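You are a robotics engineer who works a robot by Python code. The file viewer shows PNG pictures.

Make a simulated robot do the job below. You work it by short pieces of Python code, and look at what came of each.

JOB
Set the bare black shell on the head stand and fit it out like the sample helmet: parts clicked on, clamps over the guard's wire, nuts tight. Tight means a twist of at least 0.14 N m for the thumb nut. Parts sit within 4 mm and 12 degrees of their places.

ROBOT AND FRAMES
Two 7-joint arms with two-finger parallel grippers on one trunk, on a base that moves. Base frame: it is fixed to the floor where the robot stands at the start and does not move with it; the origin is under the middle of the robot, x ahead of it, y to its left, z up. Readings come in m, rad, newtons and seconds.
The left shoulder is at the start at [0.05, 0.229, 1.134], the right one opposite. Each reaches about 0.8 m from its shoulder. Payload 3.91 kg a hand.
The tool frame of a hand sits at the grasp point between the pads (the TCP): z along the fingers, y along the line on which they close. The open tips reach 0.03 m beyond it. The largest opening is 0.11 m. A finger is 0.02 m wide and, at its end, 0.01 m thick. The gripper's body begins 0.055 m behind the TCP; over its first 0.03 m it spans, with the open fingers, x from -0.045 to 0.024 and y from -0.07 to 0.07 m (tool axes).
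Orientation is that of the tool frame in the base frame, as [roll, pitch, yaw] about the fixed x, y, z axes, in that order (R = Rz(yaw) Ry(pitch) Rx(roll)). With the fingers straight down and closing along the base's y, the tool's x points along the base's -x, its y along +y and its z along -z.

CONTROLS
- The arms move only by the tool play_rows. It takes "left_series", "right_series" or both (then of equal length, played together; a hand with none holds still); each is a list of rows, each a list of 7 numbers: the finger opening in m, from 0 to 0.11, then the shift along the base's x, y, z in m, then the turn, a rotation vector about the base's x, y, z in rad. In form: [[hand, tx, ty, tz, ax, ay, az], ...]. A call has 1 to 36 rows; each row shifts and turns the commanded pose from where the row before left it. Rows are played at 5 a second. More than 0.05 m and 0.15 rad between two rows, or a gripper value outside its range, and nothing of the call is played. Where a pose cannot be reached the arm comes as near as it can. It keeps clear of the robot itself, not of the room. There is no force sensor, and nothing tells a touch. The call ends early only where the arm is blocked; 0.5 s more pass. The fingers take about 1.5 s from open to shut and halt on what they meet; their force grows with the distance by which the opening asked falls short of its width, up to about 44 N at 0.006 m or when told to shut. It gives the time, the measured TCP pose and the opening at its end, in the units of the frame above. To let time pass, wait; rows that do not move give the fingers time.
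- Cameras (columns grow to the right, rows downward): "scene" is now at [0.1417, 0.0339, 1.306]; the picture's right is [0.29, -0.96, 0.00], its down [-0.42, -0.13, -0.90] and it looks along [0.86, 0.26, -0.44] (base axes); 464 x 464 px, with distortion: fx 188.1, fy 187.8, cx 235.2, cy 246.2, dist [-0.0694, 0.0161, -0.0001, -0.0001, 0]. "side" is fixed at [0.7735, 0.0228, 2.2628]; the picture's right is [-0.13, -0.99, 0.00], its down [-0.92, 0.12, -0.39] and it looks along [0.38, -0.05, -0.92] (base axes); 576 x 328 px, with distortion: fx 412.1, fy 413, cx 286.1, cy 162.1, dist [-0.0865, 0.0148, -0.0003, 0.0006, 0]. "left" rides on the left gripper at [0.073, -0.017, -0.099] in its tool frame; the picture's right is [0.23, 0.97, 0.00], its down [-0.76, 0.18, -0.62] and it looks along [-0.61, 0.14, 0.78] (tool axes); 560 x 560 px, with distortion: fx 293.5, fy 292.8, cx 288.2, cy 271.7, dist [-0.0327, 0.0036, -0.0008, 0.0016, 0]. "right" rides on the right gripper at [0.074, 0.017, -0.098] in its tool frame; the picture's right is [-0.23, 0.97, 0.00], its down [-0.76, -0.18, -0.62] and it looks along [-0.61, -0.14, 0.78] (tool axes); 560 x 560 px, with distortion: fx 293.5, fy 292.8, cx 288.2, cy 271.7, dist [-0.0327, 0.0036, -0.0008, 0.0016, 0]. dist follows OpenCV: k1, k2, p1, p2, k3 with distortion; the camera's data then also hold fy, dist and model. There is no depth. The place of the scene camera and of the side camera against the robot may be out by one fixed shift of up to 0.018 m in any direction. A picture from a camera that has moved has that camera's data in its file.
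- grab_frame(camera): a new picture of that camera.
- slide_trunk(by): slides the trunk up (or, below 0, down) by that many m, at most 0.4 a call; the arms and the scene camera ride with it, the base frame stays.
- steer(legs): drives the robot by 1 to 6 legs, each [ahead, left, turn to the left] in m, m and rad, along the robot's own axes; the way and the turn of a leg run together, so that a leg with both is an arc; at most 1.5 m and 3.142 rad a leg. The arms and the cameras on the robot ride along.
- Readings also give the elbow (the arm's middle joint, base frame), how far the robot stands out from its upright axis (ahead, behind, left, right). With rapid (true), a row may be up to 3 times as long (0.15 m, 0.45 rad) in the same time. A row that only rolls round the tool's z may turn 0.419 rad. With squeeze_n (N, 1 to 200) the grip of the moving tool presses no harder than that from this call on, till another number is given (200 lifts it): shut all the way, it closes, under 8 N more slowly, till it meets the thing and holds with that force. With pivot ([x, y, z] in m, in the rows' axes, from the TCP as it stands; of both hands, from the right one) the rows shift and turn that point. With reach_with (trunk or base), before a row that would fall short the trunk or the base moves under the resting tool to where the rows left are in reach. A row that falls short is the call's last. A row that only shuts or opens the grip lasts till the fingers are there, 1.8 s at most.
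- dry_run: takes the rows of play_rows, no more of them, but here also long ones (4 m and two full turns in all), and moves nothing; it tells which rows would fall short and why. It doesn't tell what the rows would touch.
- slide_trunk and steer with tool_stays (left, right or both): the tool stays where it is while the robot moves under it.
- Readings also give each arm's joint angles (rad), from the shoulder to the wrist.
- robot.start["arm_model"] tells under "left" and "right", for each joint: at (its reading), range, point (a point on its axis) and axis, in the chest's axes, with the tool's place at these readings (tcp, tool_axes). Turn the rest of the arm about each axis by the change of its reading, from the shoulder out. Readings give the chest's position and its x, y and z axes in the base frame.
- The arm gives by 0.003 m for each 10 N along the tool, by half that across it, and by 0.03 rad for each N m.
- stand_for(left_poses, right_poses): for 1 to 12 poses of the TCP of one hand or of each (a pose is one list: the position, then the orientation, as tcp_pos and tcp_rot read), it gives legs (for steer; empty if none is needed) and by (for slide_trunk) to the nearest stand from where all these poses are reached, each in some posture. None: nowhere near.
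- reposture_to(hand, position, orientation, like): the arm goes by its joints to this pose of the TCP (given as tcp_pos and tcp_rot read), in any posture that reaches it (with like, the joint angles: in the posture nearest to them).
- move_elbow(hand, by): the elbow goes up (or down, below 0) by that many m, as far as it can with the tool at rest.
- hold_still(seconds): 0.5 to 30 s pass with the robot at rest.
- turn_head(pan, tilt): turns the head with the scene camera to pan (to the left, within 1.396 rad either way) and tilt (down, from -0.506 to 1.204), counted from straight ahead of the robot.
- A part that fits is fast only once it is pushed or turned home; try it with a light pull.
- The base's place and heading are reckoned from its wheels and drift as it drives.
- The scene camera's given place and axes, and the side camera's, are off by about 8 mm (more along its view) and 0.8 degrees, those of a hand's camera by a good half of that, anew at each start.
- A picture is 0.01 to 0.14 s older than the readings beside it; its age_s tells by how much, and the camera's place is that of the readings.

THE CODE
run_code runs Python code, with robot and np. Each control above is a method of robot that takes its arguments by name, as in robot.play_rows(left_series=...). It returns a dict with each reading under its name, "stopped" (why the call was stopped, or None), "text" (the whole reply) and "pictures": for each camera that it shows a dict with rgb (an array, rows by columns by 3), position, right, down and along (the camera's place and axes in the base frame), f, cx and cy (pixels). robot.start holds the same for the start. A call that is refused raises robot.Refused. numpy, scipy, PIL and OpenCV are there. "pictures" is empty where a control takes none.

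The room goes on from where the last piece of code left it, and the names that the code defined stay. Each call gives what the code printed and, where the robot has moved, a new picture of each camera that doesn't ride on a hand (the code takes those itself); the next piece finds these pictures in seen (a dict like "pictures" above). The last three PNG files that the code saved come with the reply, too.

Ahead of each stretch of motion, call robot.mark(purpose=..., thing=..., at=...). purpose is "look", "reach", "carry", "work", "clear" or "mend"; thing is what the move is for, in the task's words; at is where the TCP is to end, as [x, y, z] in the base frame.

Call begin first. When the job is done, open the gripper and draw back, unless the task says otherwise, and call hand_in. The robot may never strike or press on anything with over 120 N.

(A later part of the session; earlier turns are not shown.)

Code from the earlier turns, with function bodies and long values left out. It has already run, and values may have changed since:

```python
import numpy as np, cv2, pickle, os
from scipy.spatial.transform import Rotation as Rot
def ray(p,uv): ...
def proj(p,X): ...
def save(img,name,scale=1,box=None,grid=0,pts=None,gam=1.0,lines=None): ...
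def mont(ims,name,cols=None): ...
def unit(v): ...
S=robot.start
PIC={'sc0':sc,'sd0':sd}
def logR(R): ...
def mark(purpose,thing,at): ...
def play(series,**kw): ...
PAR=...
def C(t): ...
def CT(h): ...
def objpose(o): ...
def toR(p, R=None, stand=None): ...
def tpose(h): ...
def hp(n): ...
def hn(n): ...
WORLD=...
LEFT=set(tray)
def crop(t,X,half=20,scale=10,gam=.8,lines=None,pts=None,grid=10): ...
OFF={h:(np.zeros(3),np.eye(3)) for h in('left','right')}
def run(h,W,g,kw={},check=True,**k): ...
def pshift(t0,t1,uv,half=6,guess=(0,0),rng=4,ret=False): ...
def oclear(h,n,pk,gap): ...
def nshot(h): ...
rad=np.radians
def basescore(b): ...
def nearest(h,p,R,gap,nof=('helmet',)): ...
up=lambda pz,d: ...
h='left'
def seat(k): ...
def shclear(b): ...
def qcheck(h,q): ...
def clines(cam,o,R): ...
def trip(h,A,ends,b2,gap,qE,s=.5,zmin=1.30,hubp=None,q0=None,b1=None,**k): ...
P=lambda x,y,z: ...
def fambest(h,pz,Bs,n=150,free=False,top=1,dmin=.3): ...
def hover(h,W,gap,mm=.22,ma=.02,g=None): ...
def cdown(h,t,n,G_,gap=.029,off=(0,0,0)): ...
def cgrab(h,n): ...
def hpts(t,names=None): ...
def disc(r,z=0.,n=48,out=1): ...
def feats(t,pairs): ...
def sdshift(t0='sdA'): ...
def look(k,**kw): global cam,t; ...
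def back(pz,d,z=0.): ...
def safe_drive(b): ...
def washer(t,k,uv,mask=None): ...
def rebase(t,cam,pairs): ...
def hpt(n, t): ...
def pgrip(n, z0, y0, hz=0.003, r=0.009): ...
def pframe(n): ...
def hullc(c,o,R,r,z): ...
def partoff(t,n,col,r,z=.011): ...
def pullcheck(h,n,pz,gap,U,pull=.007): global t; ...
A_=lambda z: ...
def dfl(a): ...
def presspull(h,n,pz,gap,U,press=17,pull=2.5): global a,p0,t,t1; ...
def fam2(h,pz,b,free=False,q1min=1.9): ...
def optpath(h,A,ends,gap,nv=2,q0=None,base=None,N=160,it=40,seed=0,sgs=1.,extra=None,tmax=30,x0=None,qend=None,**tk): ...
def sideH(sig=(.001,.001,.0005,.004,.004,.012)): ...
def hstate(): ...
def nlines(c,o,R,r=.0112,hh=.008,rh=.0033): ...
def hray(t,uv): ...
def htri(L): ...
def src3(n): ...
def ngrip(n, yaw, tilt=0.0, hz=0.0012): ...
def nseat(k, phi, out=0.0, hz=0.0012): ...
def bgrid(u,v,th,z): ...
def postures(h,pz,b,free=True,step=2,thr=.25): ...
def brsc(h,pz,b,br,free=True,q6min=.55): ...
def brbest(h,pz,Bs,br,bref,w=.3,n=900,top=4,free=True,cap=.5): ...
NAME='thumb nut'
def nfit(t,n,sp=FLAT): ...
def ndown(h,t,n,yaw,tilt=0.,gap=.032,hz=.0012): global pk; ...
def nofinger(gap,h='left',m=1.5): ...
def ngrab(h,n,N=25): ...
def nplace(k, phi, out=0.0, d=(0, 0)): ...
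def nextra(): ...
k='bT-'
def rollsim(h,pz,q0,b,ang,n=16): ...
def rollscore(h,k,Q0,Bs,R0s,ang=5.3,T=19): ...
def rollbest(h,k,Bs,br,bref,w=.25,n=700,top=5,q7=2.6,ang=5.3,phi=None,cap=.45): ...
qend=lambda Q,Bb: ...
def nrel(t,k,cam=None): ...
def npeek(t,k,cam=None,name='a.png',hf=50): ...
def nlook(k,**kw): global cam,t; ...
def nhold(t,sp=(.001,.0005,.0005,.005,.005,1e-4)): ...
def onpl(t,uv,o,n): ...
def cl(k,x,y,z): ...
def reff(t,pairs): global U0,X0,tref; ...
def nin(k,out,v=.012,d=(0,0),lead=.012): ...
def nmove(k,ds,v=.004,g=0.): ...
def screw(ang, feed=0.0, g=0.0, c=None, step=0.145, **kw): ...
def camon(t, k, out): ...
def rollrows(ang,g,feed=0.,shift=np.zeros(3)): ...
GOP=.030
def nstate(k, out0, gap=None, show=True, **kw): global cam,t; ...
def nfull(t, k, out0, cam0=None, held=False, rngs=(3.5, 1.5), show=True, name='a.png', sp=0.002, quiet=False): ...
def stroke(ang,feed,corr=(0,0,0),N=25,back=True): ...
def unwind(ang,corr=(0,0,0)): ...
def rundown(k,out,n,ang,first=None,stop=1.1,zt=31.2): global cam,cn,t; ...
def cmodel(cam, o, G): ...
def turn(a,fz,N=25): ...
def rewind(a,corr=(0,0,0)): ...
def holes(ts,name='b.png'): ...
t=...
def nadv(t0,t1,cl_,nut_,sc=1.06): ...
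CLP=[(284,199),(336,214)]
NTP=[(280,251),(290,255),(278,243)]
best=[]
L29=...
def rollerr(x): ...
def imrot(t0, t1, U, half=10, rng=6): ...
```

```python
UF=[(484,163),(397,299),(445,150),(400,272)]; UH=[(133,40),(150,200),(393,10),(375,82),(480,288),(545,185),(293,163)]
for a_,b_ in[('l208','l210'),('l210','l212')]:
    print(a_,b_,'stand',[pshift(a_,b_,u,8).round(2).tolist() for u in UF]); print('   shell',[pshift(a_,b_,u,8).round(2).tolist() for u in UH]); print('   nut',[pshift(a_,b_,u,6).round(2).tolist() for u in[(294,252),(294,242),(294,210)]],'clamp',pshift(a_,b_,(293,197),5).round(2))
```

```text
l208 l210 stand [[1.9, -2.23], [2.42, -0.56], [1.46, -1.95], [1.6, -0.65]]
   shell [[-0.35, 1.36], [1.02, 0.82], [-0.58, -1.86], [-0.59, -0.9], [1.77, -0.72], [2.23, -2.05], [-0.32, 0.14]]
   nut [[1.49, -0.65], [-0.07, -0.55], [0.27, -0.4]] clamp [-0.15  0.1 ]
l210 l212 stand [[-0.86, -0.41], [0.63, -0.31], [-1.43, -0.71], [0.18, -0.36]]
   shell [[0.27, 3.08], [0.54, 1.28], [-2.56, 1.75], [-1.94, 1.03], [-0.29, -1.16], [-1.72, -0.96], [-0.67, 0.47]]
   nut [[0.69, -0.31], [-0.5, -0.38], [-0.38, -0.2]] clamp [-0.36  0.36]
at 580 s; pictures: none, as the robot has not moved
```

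```python
ts=[t]
te=turn(5.85,.3); te2=nshot(h); play({h:[[GOP,0,0,0,0,0,0]]}); to=nshot(h); sdshift()
for a_,b_ in[(te,te2),(te2,to)]:
    print(a_,b_,'stand',[pshift(a_,b_,u,8).round(2).tolist() for u in UF]); print('   shell',[pshift(a_,b_,u,8).round(2).tolist() for u in UH])
print(rollerr(te),rollerr(to))
a_,b_='l212',te2; print('   nut',[pshift(a_,b_,u,6).round(2).tolist() for u in[(294,252),(294,242),(294,210)]],'clamp',pshift(a_,b_,(293,197),5).round(2))
mont([crop(x,(294.5,225),45,5.6,.7,grid=0) for x in['l212',te2,to]],'a.png')
```

```text
l214 end q [ 1.79  0.79  1.38  1.58  2.5   1.76 -2.69] gap 0.0201
shell in side view mm [[-0.0, -0.4], [-0.2, -0.6], [0.4, -0.6]]
shell in side view mm [[-0.0, -0.4], [-0.1, -0.6], [0.4, -0.6]]
l214 l215 stand [[-0.01, 0.0], [-0.01, 0.01], [-0.03, -0.0], [-0.01, -0.0]]
   shell [[-0.0, -0.01], [-0.01, 0.0], [-0.01, -0.0], [-0.01, -0.0], [-0.01, 0.01], [-0.01, 0.01], [0.0, 0.0]]
l215 l216 stand [[-0.17, -0.16], [-0.29, -0.08], [-0.29, -0.11], [-0.24, -0.15]]
   shell [[-0.14, 0.12], [-0.11, -0.05], [-0.67, -0.14], [-0.68, -0.15], [-0.11, -0.45], [-0.64, -0.55], [-0.41, -0.53]]
[ 0.0664 -0.0826 -0.2554] [ 0.0663 -0.1123 -0.2064]
   nut [[-0.33, 0.34], [-0.15, 0.56], [0.17, 0.68]] clamp [-0.06  0.48]
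at 586 s; pictures: scene, side, a.png
```

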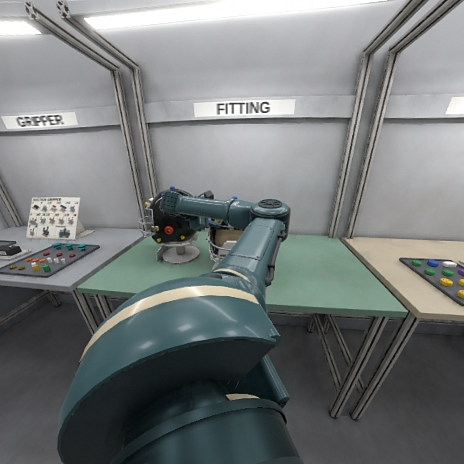

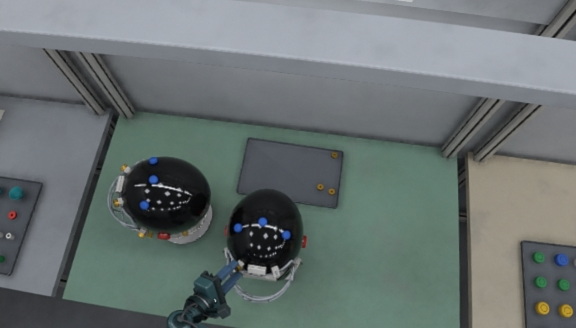

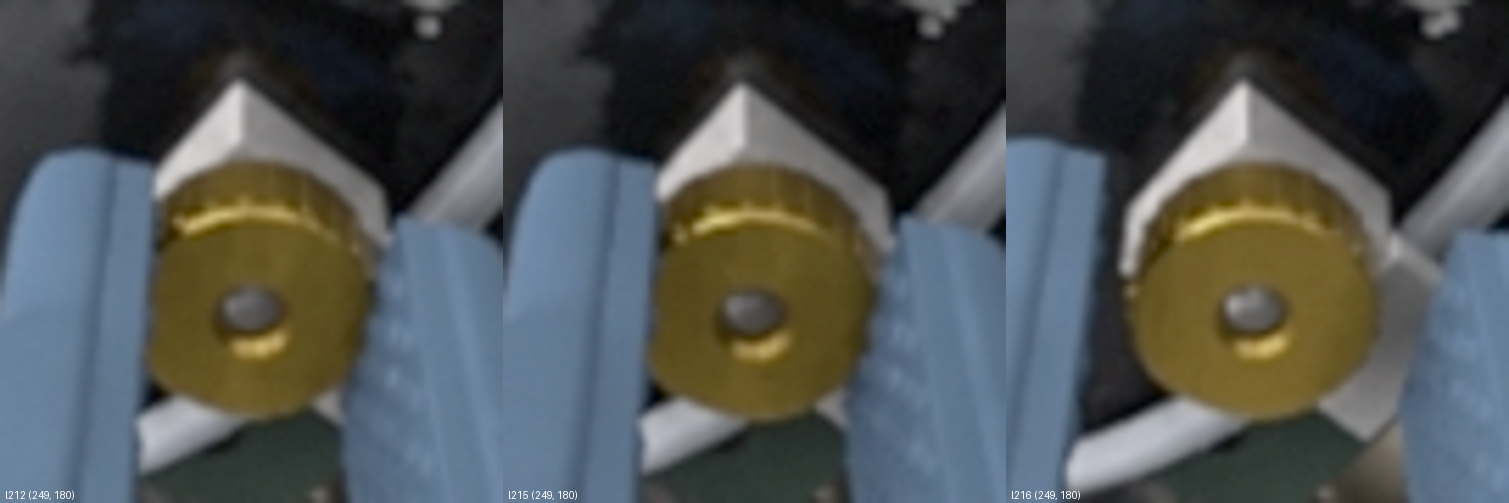

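```python
mont([save(PIC[x],None,11,box=(271,204,317,232),gam=.7) for x in['l208','l210','l212','l214','l215','l216']],'a.png',cols=3)
```

```text
at 586 s; pictures: a.png
```

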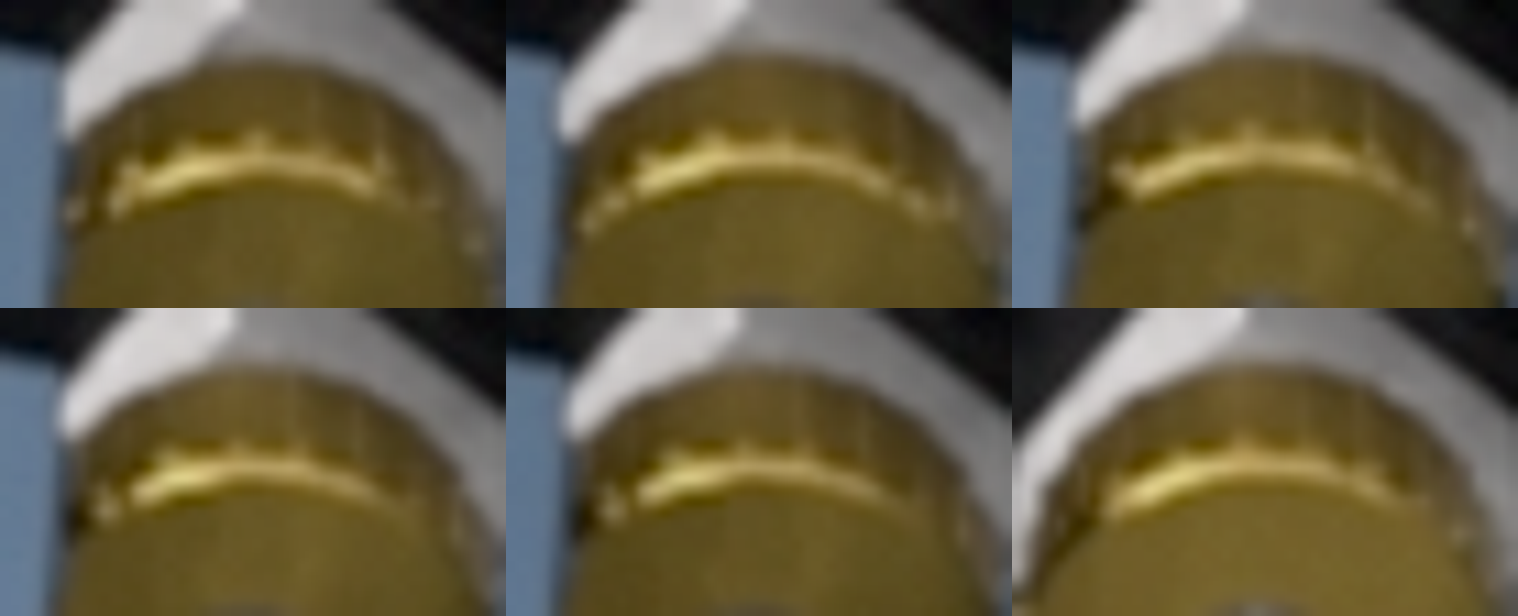

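```python
L29+='''
def knurl(ts,name='a.png'): mont([save(PIC[x],None,11,box=(271,204,317,232),gam=.7) for x in ts],name,cols=3)
'''
exec(L29)
play({h:rollrows(-.65,GOP)}); tb=nshot(h)
play({h:[[0.,0,0,0,0,0,0]]},squeeze_n=200); print('gap',S[h+'_finger_gap']); screw(.65,0.); tf=nshot(h); sdshift(); print(rollerr(tf),'gap',S[h+'_finger_gap'])
a_,b_='l215',tf
print(a_,b_,'stand',[pshift(a_,b_,u,8).round(2).tolist() for u in UF]); print('   shell',[pshift(a_,b_,u,8).round(2).tolist() for u in UH])
print('   nut',[pshift(a_,b_,u,6).round(2).tolist() for u in[(294,252),(294,242),(294,210)]],'clamp',pshift(a_,b_,(293,197),5).round(2))
knurl(['l212','l215',tf]); mont([crop(x,(294.5,225),60,6,.7,grid=0) for x in['l215',tf]],'b.png')
```

```text
gap 0.0201
left at [0.8491 0.3911 1.1536] meas-cmd mm [-1.6  2.7  0.2] deg [-0.29  0.23  0.28] gap 0.0201 q [ 1.8   0.79  1.38  1.57  2.49  1.75 -2.69] elb [0.58 0.21 1.23] cz 1.1814
shell in side view mm [[-0.0, -0.4], [-0.2, -0.6], [0.4, -0.6]]
[ 0.002  -0.0813 -0.4559] gap 0.0201
l215 l218 stand [[-0.03, 2.0], [-0.95, 1.2], [0.61, 1.54], [-0.49, 1.08]]
   shell [[0.99, -2.54], [-0.49, -1.4], [2.56, 0.11], [2.01, -0.02], [-0.16, 1.79], [0.39, 2.05], [0.79, -0.38]]
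   nut [[-0.07, -0.05], [0.23, -0.1], [0.42, -0.34]] clamp [ 0.66 -0.27]
at 589 s; pictures: scene, side, a.png, b.png
```

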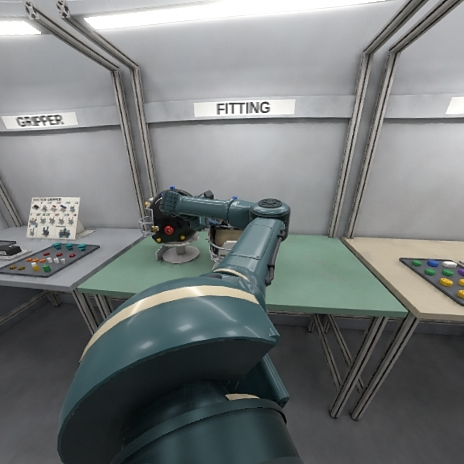

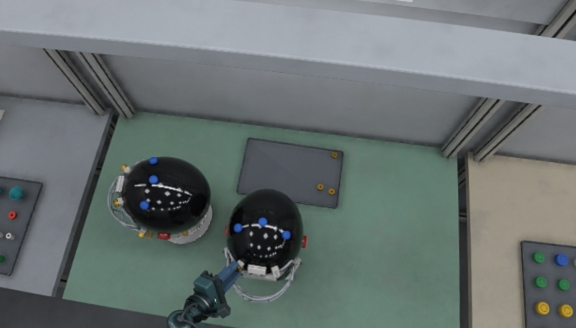

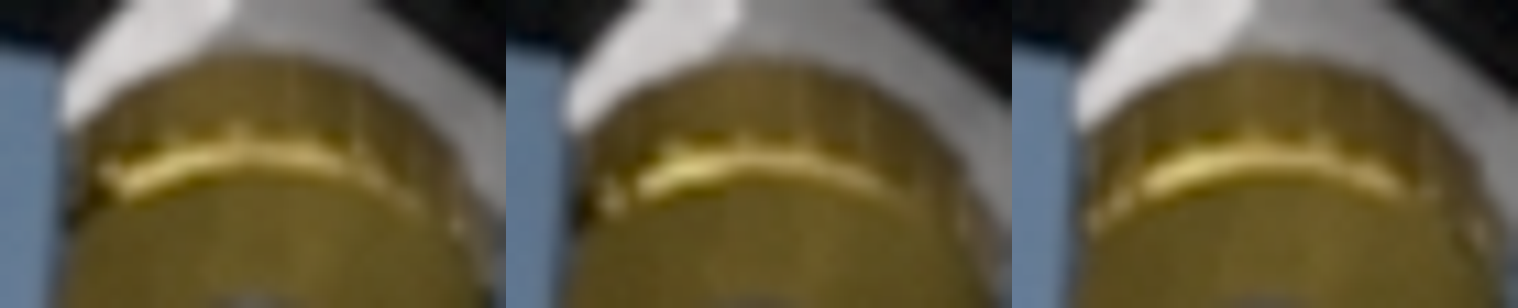

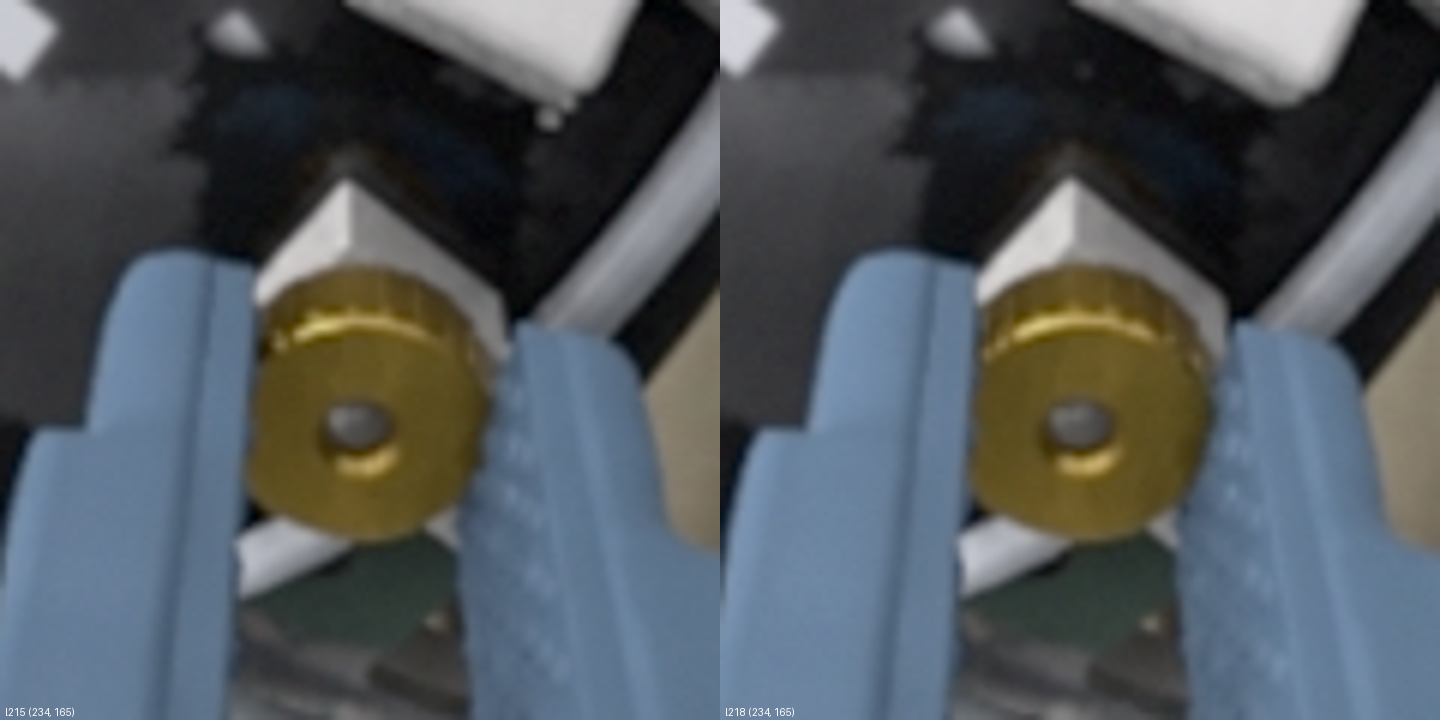

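```python
play({h:[[GOP,0,0,0,0,0,0]]}); to=nshot(h); sdshift(); print(rollerr(to))
a_,b_=tf,to
print(a_,b_,'stand',[pshift(a_,b_,u,8).round(2).tolist() for u in UF]); print('   shell',[pshift(a_,b_,u,8).round(2).tolist() for u in UH])
a_,b_='l216',to
print(a_,b_,'stand',[pshift(a_,b_,u,8).round(2).tolist() for u in UF]); print('   shell',[pshift(a_,b_,u,8).round(2).tolist() for u in UH])
print('   nut',[pshift(a_,b_,u,6).round(2).tolist() for u in[(294,252),(294,242),(294,210)]],'clamp',pshift(a_,b_,(293,197),5).round(2))
knurl(['l216',to,tf])
```

```text
shell in side view mm [[0.1, -0.5], [-0.1, -0.5], [0.6, -0.4]]
[ 0.2298 -0.3492 -0.0146]
l218 l219 stand [[1.65, -2.63], [2.3, -1.03], [0.4, -1.53], [1.17, -0.56]]
   shell [[-1.33, 4.0], [1.43, 2.99], [-2.86, 0.89], [-2.71, 1.79], [0.91, -0.65], [0.74, -1.53], [-1.31, 2.32]]
l216 l219 stand [[1.83, -0.43], [1.66, 0.25], [1.25, 0.11], [0.97, 0.72]]
   shell [[0.19, 2.12], [1.0, 1.65], [0.34, 1.17], [-0.07, 1.88], [0.95, 1.64], [1.91, 0.99], [-0.12, 2.47]]
   nut [[-0.78, 2.2], [-0.03, 2.36], [-0.07, 2.09]] clamp [0.01 2.11]
at 589 s; pictures: scene, side, a.png
```

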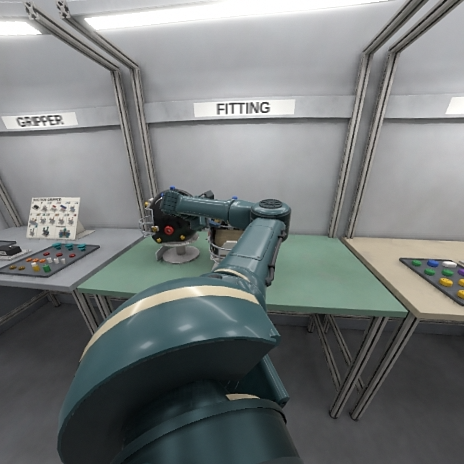

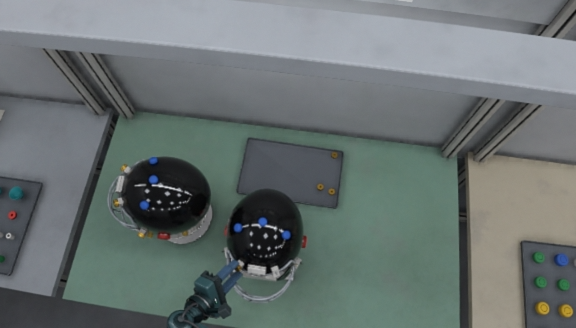

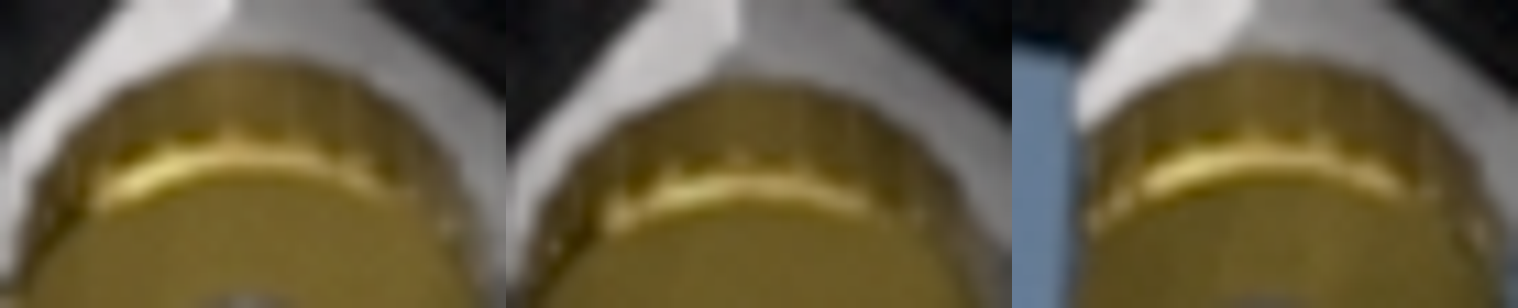

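```python
open('lib29.py','w').write(L29)
Bs=bgrid(np.arange(.02,.45,.04),np.arange(.35,1.0,.05),[-.9,-1.1,-1.3,-1.5,-1.7,-1.9],[1.10,1.18,1.26]); Bs=Bs[(basescore(Bs)>.6)&(shclear(Bs)>.025)]; print(len(Bs)); BSM=Bs
for ph in range(60,350,10):
    pz=nseat('bS-',rad(ph),.003); print(ph,nearest(h,*pz,.030).get('sample',(99,))[0],end='; ')
print()
for br in(0,1):
    for ph,an in[(80,4.0),(80,3.6),(110,3.5),(150,2.8)]:
        print(br,ph,an)
        try: _=rollbest(h,'bS-',Bs,br,np.array([.52,.2,-1.5,1.18]),n=1500,top=3,phi=rad(ph),ang=an,cap=.35)
        except Exception as e: print('  none')
```

```text
2568
60 1.5; 70 13.0; 80 15.0; 90 14.7; 100 11.0; 110 15.9; 120 16.0; 130 14.4; 140 17.0; 150 22.9; 160 26.6; 170 26.3; 180 27.4; 190 27.1; 200 27.0; 210 28.3; 220 23.0; 230 14.5; 240 11.5; 250 18.5; 260 15.0; 270 14.7; 280 11.0; 290 15.9; 300 16.0; 310 14.4; 320 11.7; 330 0.8; 340 -6.1; 
0 80 4.0
  br0 0.36 b [ 0.06  0.65 -1.5   1.18] phi 80 [ 0.95  1.07  2.1   0.78  0.21 -1.65  1.57] -> [ 0.44  0.96  1.81  0.78  0.94 -1.49 -2.19]
  br0 0.35 b [ 0.06  0.65 -1.5   1.18] phi 80 [ 1.04  1.1   2.15  0.78  0.08 -1.66  1.52] -> [ 0.5   0.97  1.84  0.78  0.86 -1.51 -2.21]
  br0 0.35 b [ 0.06  0.65 -1.5   1.18] phi 80 [ 1.13  1.13  2.19  0.78 -0.04 -1.66  1.47] -> [ 0.56  0.98  1.88  0.78  0.77 -1.54 -2.23]
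0 80 3.6
  br0 0.35 b [ 0.18  0.4  -0.9   1.1 ] phi 80 [ 2.62  0.9   2.2   1.43 -1.51 -1.53  0.89] -> [ 2.52  0.85  2.19  1.43 -1.42 -1.61 -2.7 ]
  br0 0.40 b [ 0.06  0.6  -1.5   1.18] phi 80 [ 2.46  1.46  1.88  0.73 -1.07 -1.52  1.16] -> [ 2.32  1.46  1.97  0.73 -1.02 -1.54 -2.43]
  br0 0.35 b [ 0.06  0.65 -1.5   1.18] phi 80 [ 2.36  1.4   2.1   0.78 -1.13 -1.42  1.11] -> [ 2.11  1.37  2.21  0.78 -1.   -1.47 -2.46]
0 110 3.5
  br0 0.35 b [ 0.06  0.65 -1.5   1.18] phi 110 [ 1.04  1.1   2.15  0.78  0.08 -1.66  0.99] -> [ 0.56  0.98  1.88  0.78  0.78 -1.54 -2.25]
  br0 0.36 b [ 0.06  0.65 -1.5   1.18] phi 110 [ 0.95  1.07  2.1   0.78  0.21 -1.65  1.04] -> [ 0.49  0.97  1.84  0.78  0.87 -1.51 -2.23]
  br0 0.35 b [ 0.06  0.65 -1.5   1.18] phi 110 [ 1.13  1.13  2.19  0.78 -0.04 -1.66  0.94] -> [ 0.62  0.99  1.92  0.78  0.68 -1.57 -2.28]
0 150 2.8
  br0 0.36 b [ 0.06  0.6  -1.3   1.18] phi 150 [ 1.03  0.88  1.85  0.79  0.33 -1.65  0.4 ] -> [ 0.71  0.85  1.58  0.79  0.86 -1.53 -2.22]
  br0 0.38 b [ 0.06  0.6  -1.3   1.18] phi 150 [ 0.96  0.87  1.79  0.79  0.46 -1.63  0.44] -> [ 0.66  0.85  1.53  0.79  0.94 -1.5  -2.2 ]
  br0 0.39 b [ 0.14  0.75 -1.5   1.18] phi 150 [ 0.91  0.58  1.73  1.31  0.6  -1.62  0.6 ] -> [ 0.42  0.58  1.44  1.31  1.11 -1.3  -1.92]
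1 80 4.0
  none
1 80 3.6
  none
1 110 3.5
  br1 0.32 b [ 0.34  0.45 -0.9   1.18] phi 110 [2.63 0.89 2.2  2.07 1.65 1.57 2.88] -> [ 2.49  0.82  2.23  2.07  1.72  1.69 -0.6 ]
  br1 0.30 b [ 0.34  0.4  -0.9   1.18] phi 110 [2.63 0.91 2.05 2.   1.57 1.7  2.93] -> [ 2.62  0.91  2.05  2.    1.58  1.7  -0.57]
  br1 0.20 b [ 0.3   0.4  -0.9   1.18] phi 110 [2.56 0.92 2.13 1.86 1.63 1.69 3.05] -> [ 2.77  0.99  2.06  1.86  1.52  1.54 -0.45]
1 150 2.8
  br1 0.34 b [ 0.34  0.45 -0.9   1.18] phi 150 [2.63 0.89 2.2  2.07 1.65 1.57 2.18] -> [ 2.52  0.84  2.22  2.07  1.7   1.66 -0.61]
  br1 0.31 b [ 0.34  0.4  -0.9   1.18] phi 150 [2.63 0.91 2.05 2.   1.57 1.7  2.23] -> [ 2.62  0.91  2.05  2.    1.58  1.7  -0.57]
  br1 0.35 b [ 0.18  0.4  -0.9   1.1 ] phi 150 [2.62 0.9  2.2  1.43 1.63 1.53 2.81] -> [2.55 0.87 2.19 1.43 1.7  1.59 0.02]
at 589 s; pictures: none, as the robot has not moved
```

```python
Bs=bgrid([.38,.42,.46,.50,.52,.535],np.arange(-.1,.55,.05),[-.95,-1.1,-1.25,-1.4,-1.5,-1.57],[1.10,1.14,1.18]); Bs=Bs[(basescore(Bs)>.6)&(shclear(Bs)>.025)]; print(len(Bs)); BT_=Bs
for n in ['N3','N4','N1']:
    print(n)
    for yw in range(0,360,30):
        pz=ngrip(n,rad(yw)); print('  ',yw,{a:b[0] for a,b in nearest(h,*pz,.031,nof=('table',)).items()},'%.1f'%(oclear(h,n,pz,.031)*1e3),end=';')
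    print(); brbest(h,ngrip(n,rad(90)),Bs,1,np.array([.25,.3,-1.1,1.18]),n=900,top=3,cap=.45)
print(WORLD.keys())
```

```text
943
N3
   0 {} 3.6;   30 {} 10.5;   60 {} 21.5;   90 {} 20.6;   120 {} 9.2;   150 {} 4.0;   180 {} 3.6;   210 {} 10.5;   240 {} 21.5;   270 {} 20.6;   300 {} 9.2;   330 {} 4.0;
  br1 0.59 [1.64 0.47 1.95 1.02 1.29 1.26 1.23] b [ 0.46  0.2  -1.1   1.18]
  br1 0.48 [1.6  0.81 1.96 0.77 1.25 1.31 1.29] b [ 0.42  0.2  -1.25  1.18]
  br1 0.47 [1.62 0.67 1.8  0.76 1.35 1.42 1.26] b [ 0.42  0.15 -1.1   1.14]
N4
   0 {} -0.7;   30 {} -1.3;   60 {} 4.9;   90 {} 15.7;   120 {} 3.9;   150 {} -1.1;   180 {} -0.7;   210 {} -1.3;   240 {} 4.9;   270 {} 15.7;   300 {} 3.9;   330 {} -1.1;
  br1 0.51 [1.59 0.67 1.97 0.73 1.25 1.31 1.47] b [ 0.42  0.25 -1.25  1.18]
  br1 0.52 [1.61 0.52 1.81 0.74 1.35 1.42 1.43] b [ 0.42  0.2  -1.1   1.14]
  br1 0.66 [1.55 0.58 1.87 0.8  1.38 1.35 1.31] b [ 0.42  0.15 -1.1   1.18]
N1
   0 {'wall': -17.4} 5.7;   30 {'wall': 2.0} -0.9;   60 {'wall': 19.8} -1.4;   90 {'wall': 23.6} 0.5;   120 {'wall': 19.8} -1.4;   150 {'wall': 33.3} -1.4;   180 {'wall': 39.6} 5.7;   210 {'wall': 33.3} -0.9;   240 {'wall': 19.8} -1.4;   270 {'wall': 23.6} 0.5;   300 {'wall': 8.4} -1.4;   330 {'wall': -15.0} -1.4;
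dict_keys(['table', 'wall', 'post', 'sample', 'helmet'])
at 589 s; pictures: none, as the robot has not moved
```

```python
OFF[h]=(np.zeros(3),np.eye(3))
n='N3'; YAW=rad(65); pk=ngrip(n,YAW); hv=up(pk,.05); b2=np.array([.44,.2,-1.15,1.18]); s_,qE=brsc(h,hv,b2,1,False); print(s_,qE)
A=[tpose(h),back(tpose(h),.03)]
res=[]
for s_,sd in[(.4,0),(.6,1)]:
    r=trip(h,A,[hv,pk],b2,.031,qE,s=s_,seed=sd,it=45,tmax=50,m=1.1); res.append(r); print(r['s'],r['q'].round(2),r['qe'].round(2))
```

```text
0.6504961633713473 [1.7287 0.5803 1.857  0.9343 1.2365 1.3566 0.8253]
cem 45 its best 0.776
m 1.61 arm 5.52 self 5.93 body 5.23 fing 2.22 err 1.48 el 2.89 rows 9 q [ 1.9   0.35  0.98  1.41  1.78  1.41 -0.99]
m 1.47 arm 1.54 self 6.02 body 3.17 fing 4.39 err 1.49 el 1.30 rows 13 q [1.39 0.64 1.66 0.77 1.69 1.48 0.87]
[1. 1. 1. 1. 1.] b2 [ 0.425  0.196 -1.155  1.18 ] drive 0.36 hub [0.857 0.269 1.299] -> [1.212 0.223 1.298]
1.0 [ 1.9   0.35  0.98  1.41  1.78  1.41 -0.99] [1.39 0.64 1.66 0.77 1.69 1.48 0.87]
cem 45 its best 0.776
m 1.50 arm 5.52 self 5.78 body 5.84 fing 2.92 err 1.47 el 2.49 rows 13 q [ 1.92  0.34  0.99  1.25  1.52  1.56 -0.38]
m 1.39 arm 1.55 self 6.00 body 3.10 fing 4.10 err 1.49 el 1.30 rows 9 q [1.39 0.64 1.66 0.77 1.69 1.48 0.87]
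[1. 1. 1. 1. 1.] b2 [ 0.425  0.195 -1.155  1.18 ] drive 0.36 hub [0.838 0.25  1.283] -> [1.193 0.203 1.282]
1.0 [ 1.92  0.34  0.99  1.25  1.52  1.56 -0.38] [1.39 0.64 1.66 0.77 1.69 1.48 0.87]
at 589 s; pictures: none, as the robot has not moved
```

```python
r=res[0]; mark('clear',NAME,toR(r['W1'][-1][0]))
run(h,r['W1'],.031); qcheck(h,r['q']); t=nshot(h); sdshift(); c=C(t); u=proj(c,cl(k,0,0,12)); print(t,u)
mont([save(PIC[t],None,1.35,gam=.7),crop(t,u,40,9.4,.7,grid=0)],'a.png')
```

```text
left at [0.844  0.2684 1.3016] meas-cmd mm [-2.4  0.9  2.4] deg [-0.16  0.09  0.39] gap 0.0302 q [ 1.9   0.35  0.97  1.4   1.78  1.43 -0.98] elb [0.5  0.1  1.28] cz 1.1804
q diff [-0.    0.   -0.01 -0.01  0.    0.01  0.01] margin 0.58
shell in side view mm [[0.2, -0.5], [-0.1, -0.5], [0.6, -0.3]]
l220 [210.1474 264.9396]
at 592 s; pictures: scene, side, a.png
```

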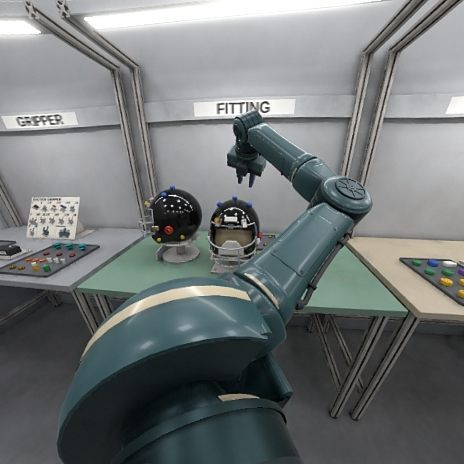

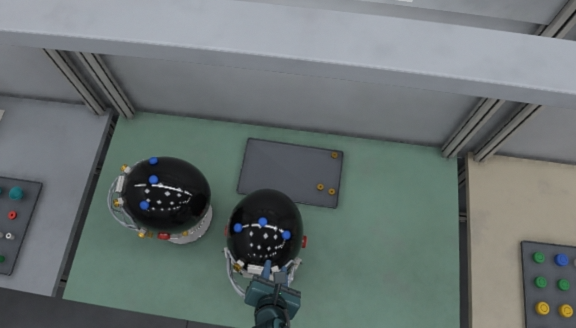

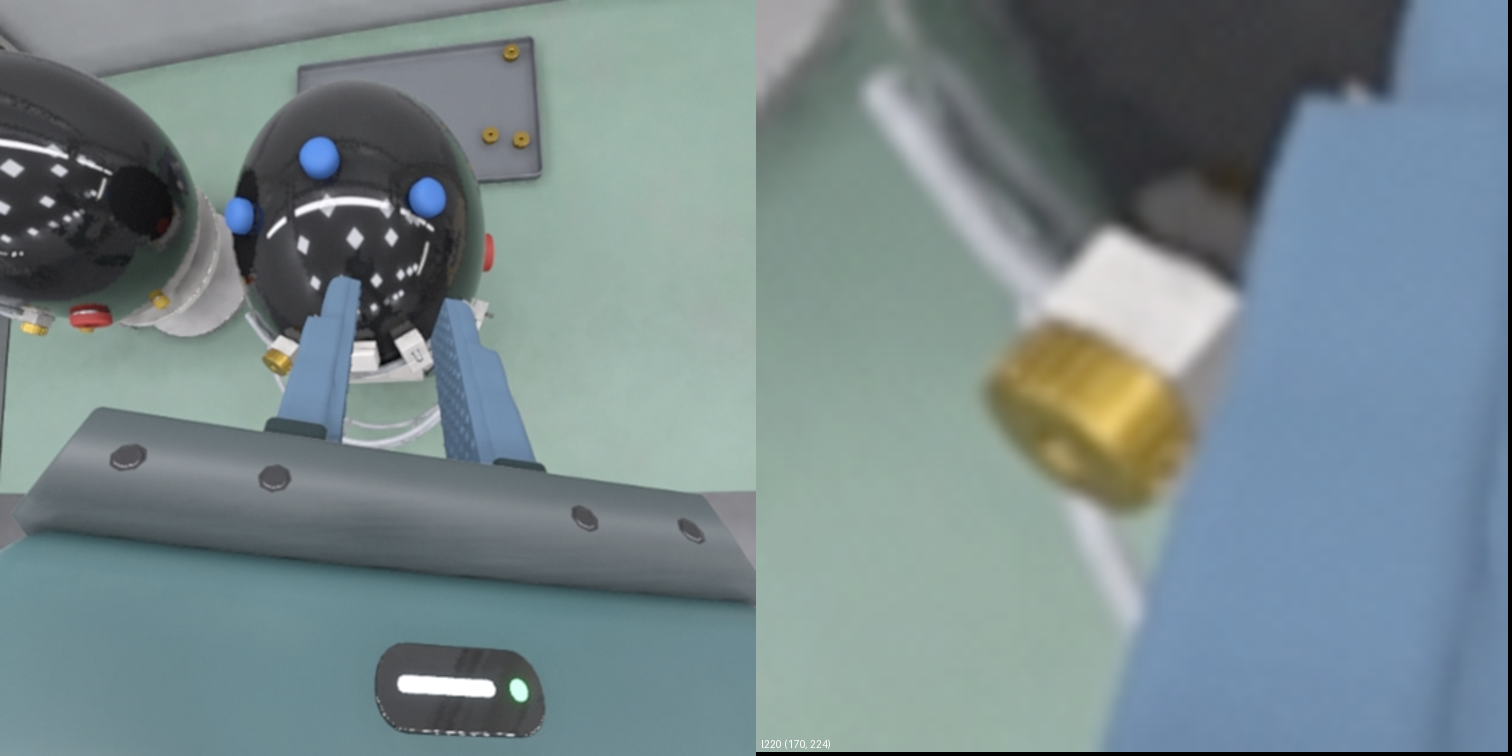

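```python
o,G=seat(k); c=C(t); u=proj(c,cl(k,0,0,12))
def nov(t,k,shift=(0,0),outs=(0,),hf=25):
    c=C(t); o,G=seat(k); u=proj(c,cl(k,0,0,12)); sh=np.array(shift)
    blk=[proj(c,np.array([cl(k,x,y,0),cl(k,x,y,11.3)])) for x in(-8.8,7.5) for y in(-8.75,8.75)]+[proj(c,np.array([cl(k,-8.8,-8.75,0),cl(k,-8.8,8.75,0),cl(k,7.5,8.75,0),cl(k,7.5,-8.75,0),cl(k,-8.8,-8.75,0)]))]
    mont([crop(t,u,hf,250/hf,.8,grid=0)]+[crop(t,u,hf,250/hf,.8,grid=0,lines=[L+sh for L in clines(c,o,G)[:1]+blk+nlines(c,o+G[:,2]*(.0113+x*1e-3),G)]) for x in outs],'a.png')
nov(t,k,outs=(0,2))
```

```text
at 592 s; pictures: a.png
```

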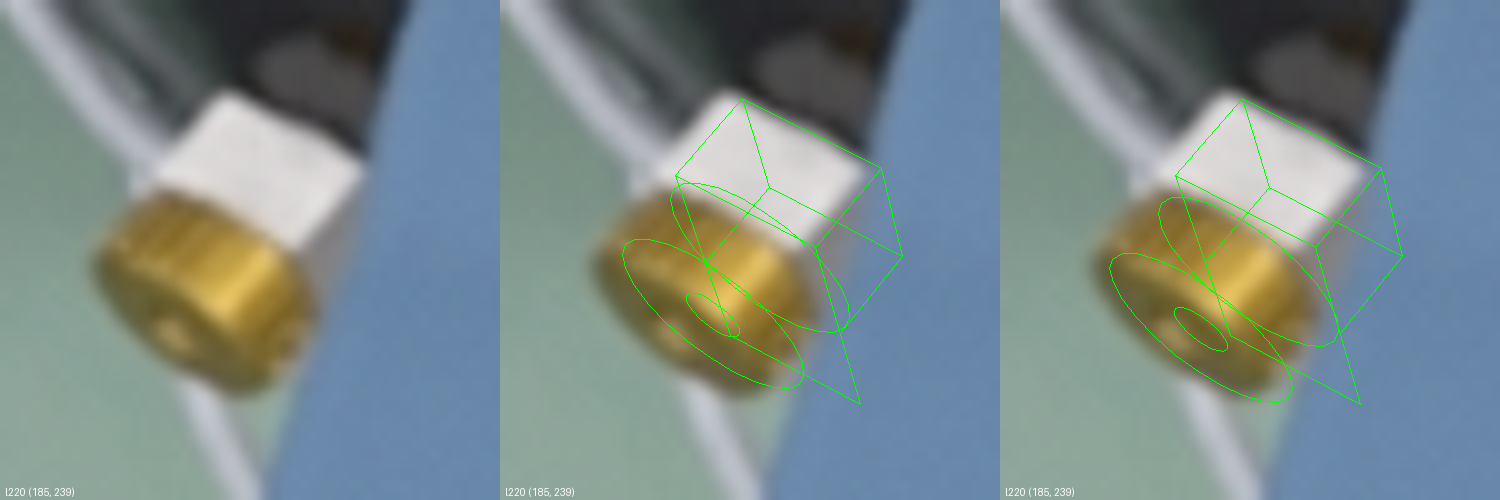

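```python
nov(t,k,shift=(-1.8,-.2),outs=(0,1.5))
```

```text
at 592 s; pictures: a.png
```

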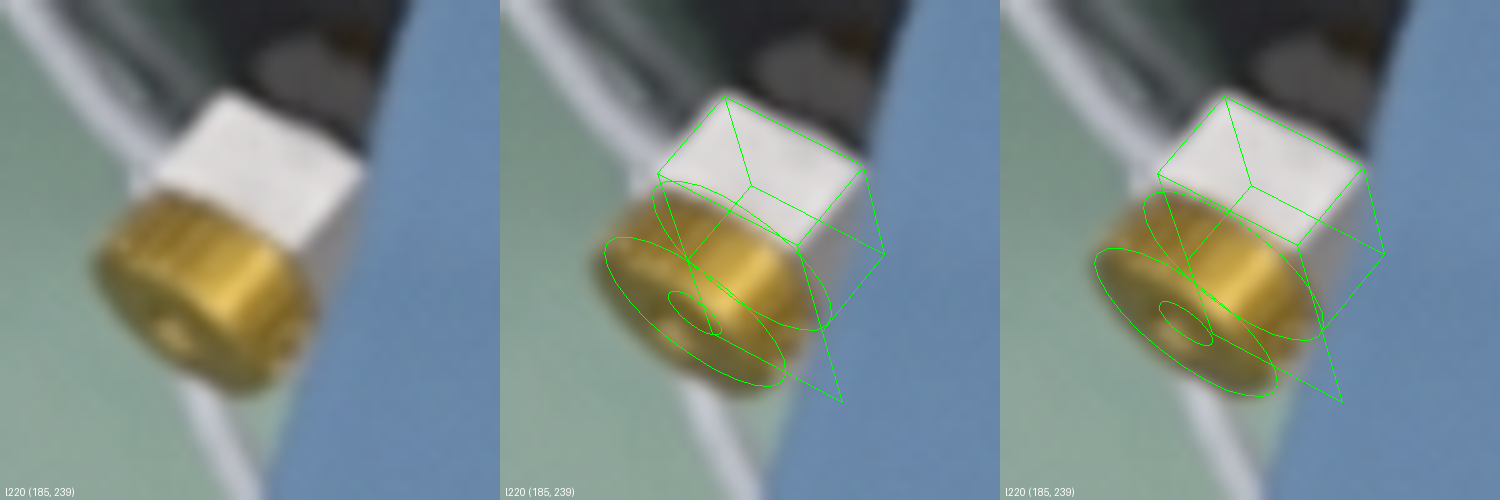

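```python
tH,RH=objpose('H'); loc=lambda X:RH.T@(X-tH)
prs={'mB0':hp('v0')+hn('v0')*.008,'mBL':hp('vS+')+hn('vS+')*.008,'mR':hp('ear+')+hn('ear+')*.01,'mYB':hp('snB+')+hn('snB+')*.008,'mYF':hp('snF+')+hn('snF+')*.008,'mNS':cl('bS+',0,0,16),'mNT':cl('bT+',0,0,16)}
A_l=np.array([loc(v) for v in prs.values()]); B_w=np.array([PAR['p',n_] for n_ in prs]); Q,rs=Rot.align_vectors(B_w-B_w.mean(0),A_l-A_l.mean(0)); RS_=Q.as_matrix(); tS=B_w.mean(0)-RS_@A_l.mean(0)
print(tS,Q.as_euler('xyz',degrees=True),((A_l@RS_.T+tS-B_w)*1e3).round(1))
def sseat(k): o,G=seat(k); return RS_@loc(o)+tS,RS_@RH.T@G
def nov2(t,o,G,shift=(0,0),outs=(0,),hf=18,sc=380):
    c=C(t); f=lambda x,y,z:o+G@np.array([x,y,z])*1e-3; sh=np.array(shift); u=proj(c,f(0,0,12))+sh
    blk=[proj(c,np.array([f(x,y,0),f(x,y,11.3)])) for x in(-8.8,7.5) for y in(-8.75,8.75)]+[proj(c,np.array([f(-8.8,-8.75,0),f(-8.8,8.75,0),f(7.5,8.75,0),f(7.5,-8.75,0),f(-8.8,-8.75,0)]))]
    return [crop(t,u,hf,sc/2/hf,.8,grid=0)]+[crop(t,u,hf,sc/2/hf,.8,grid=0,lines=[L+sh for L in clines(c,o,G)[:1]+blk+nlines(c,o+G[:,2]*(.0113+x*1e-3),G)]) for x in outs]
mont(nov2('l142',*sseat('bS+'),hf=22,sc=390)+nov2('l27',*sseat('bS+'),hf=22,sc=390)+nov2('l123',*sseat('bT+'),hf=22,sc=390)+nov2('l123',*sseat('bS+'),hf=22,sc=390),'a.png',cols=4)
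```

```text
[1.0646 0.6311 1.1088] [ 0.033  -0.1787 94.6753] [[ 1.5  0.9  5. ]
 [-0.   0.5  2.5]
 [-4.  -1.  -2.6]
 [ 1.5  0.  -3.2]
 [-3.1  1.2 -0.4]
 [ 2.  -1.  -0.5]
 [ 2.  -0.5 -0.7]]
at 592 s; pictures: a.png
```

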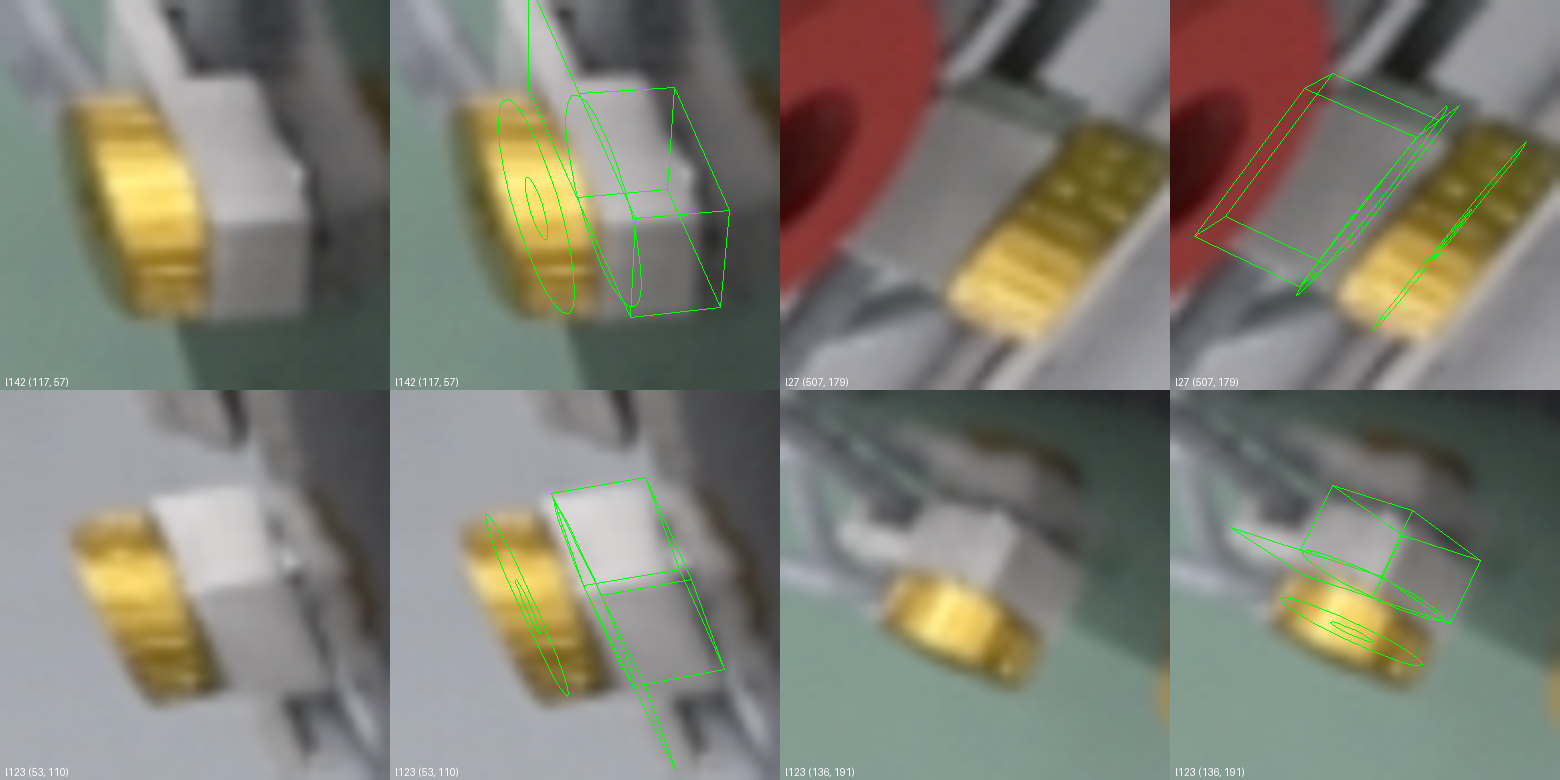

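```python
mont(nov2('l142',*sseat('bS+'),shift=(-3.6,.4),outs=(0,1.5),hf=20,sc=500)+nov2('l123',*sseat('bT+'),shift=(-.9,.8),outs=(0,1.5),hf=18,sc=500),'a.png',cols=3)
```

```text
at 592 s; pictures: a.png
```

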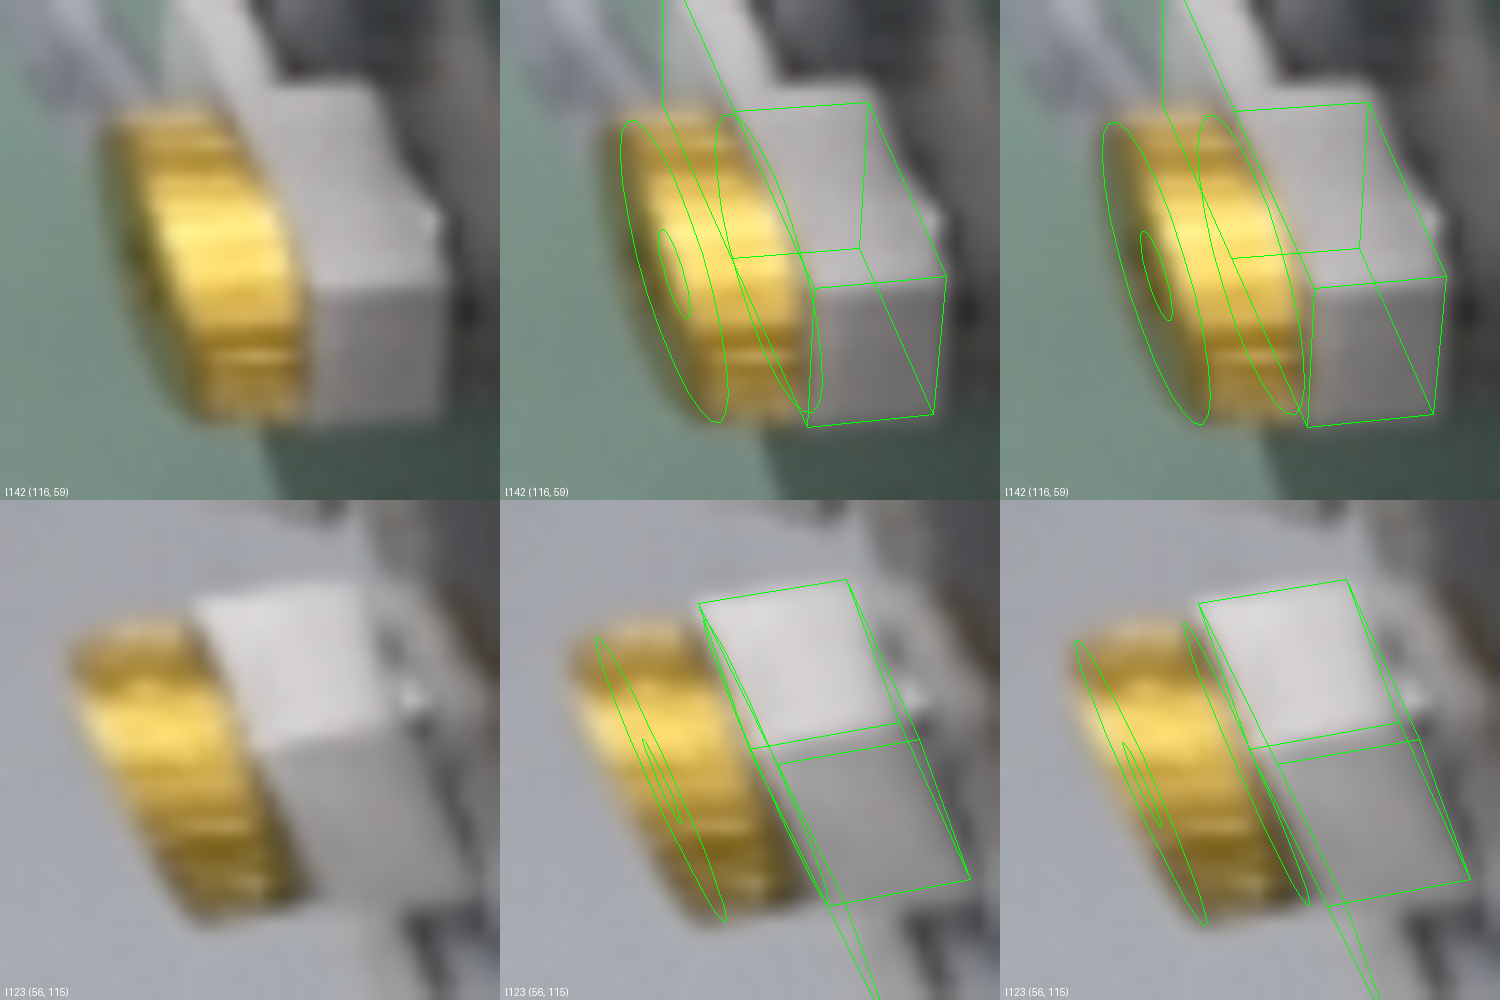

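```python
mark('reach',NAME,toR(pk[0]))
b2=r['b2']+[.012,0,0,0]; t=safe_drive(b2); c=C(t); print([proj(c,PAR['p',x]).round() for x in sorted(LEFT)])
save(PIC[t],'a.png',1.6,gam=.8,pts=[proj(c,PAR['p',x]) for x in sorted(LEFT)],grid=40)
```

```text
drive clearance 0.076
legs [[0.191 0.317 0.   ]] base [ 0.4426  0.1916 -1.149   1.1797] stand 26 t 595.5
l221
[array([368., 223.]), array([351., 295.]), array([375., 301.])]
at 595 s; pictures: scene, side, a.png
```

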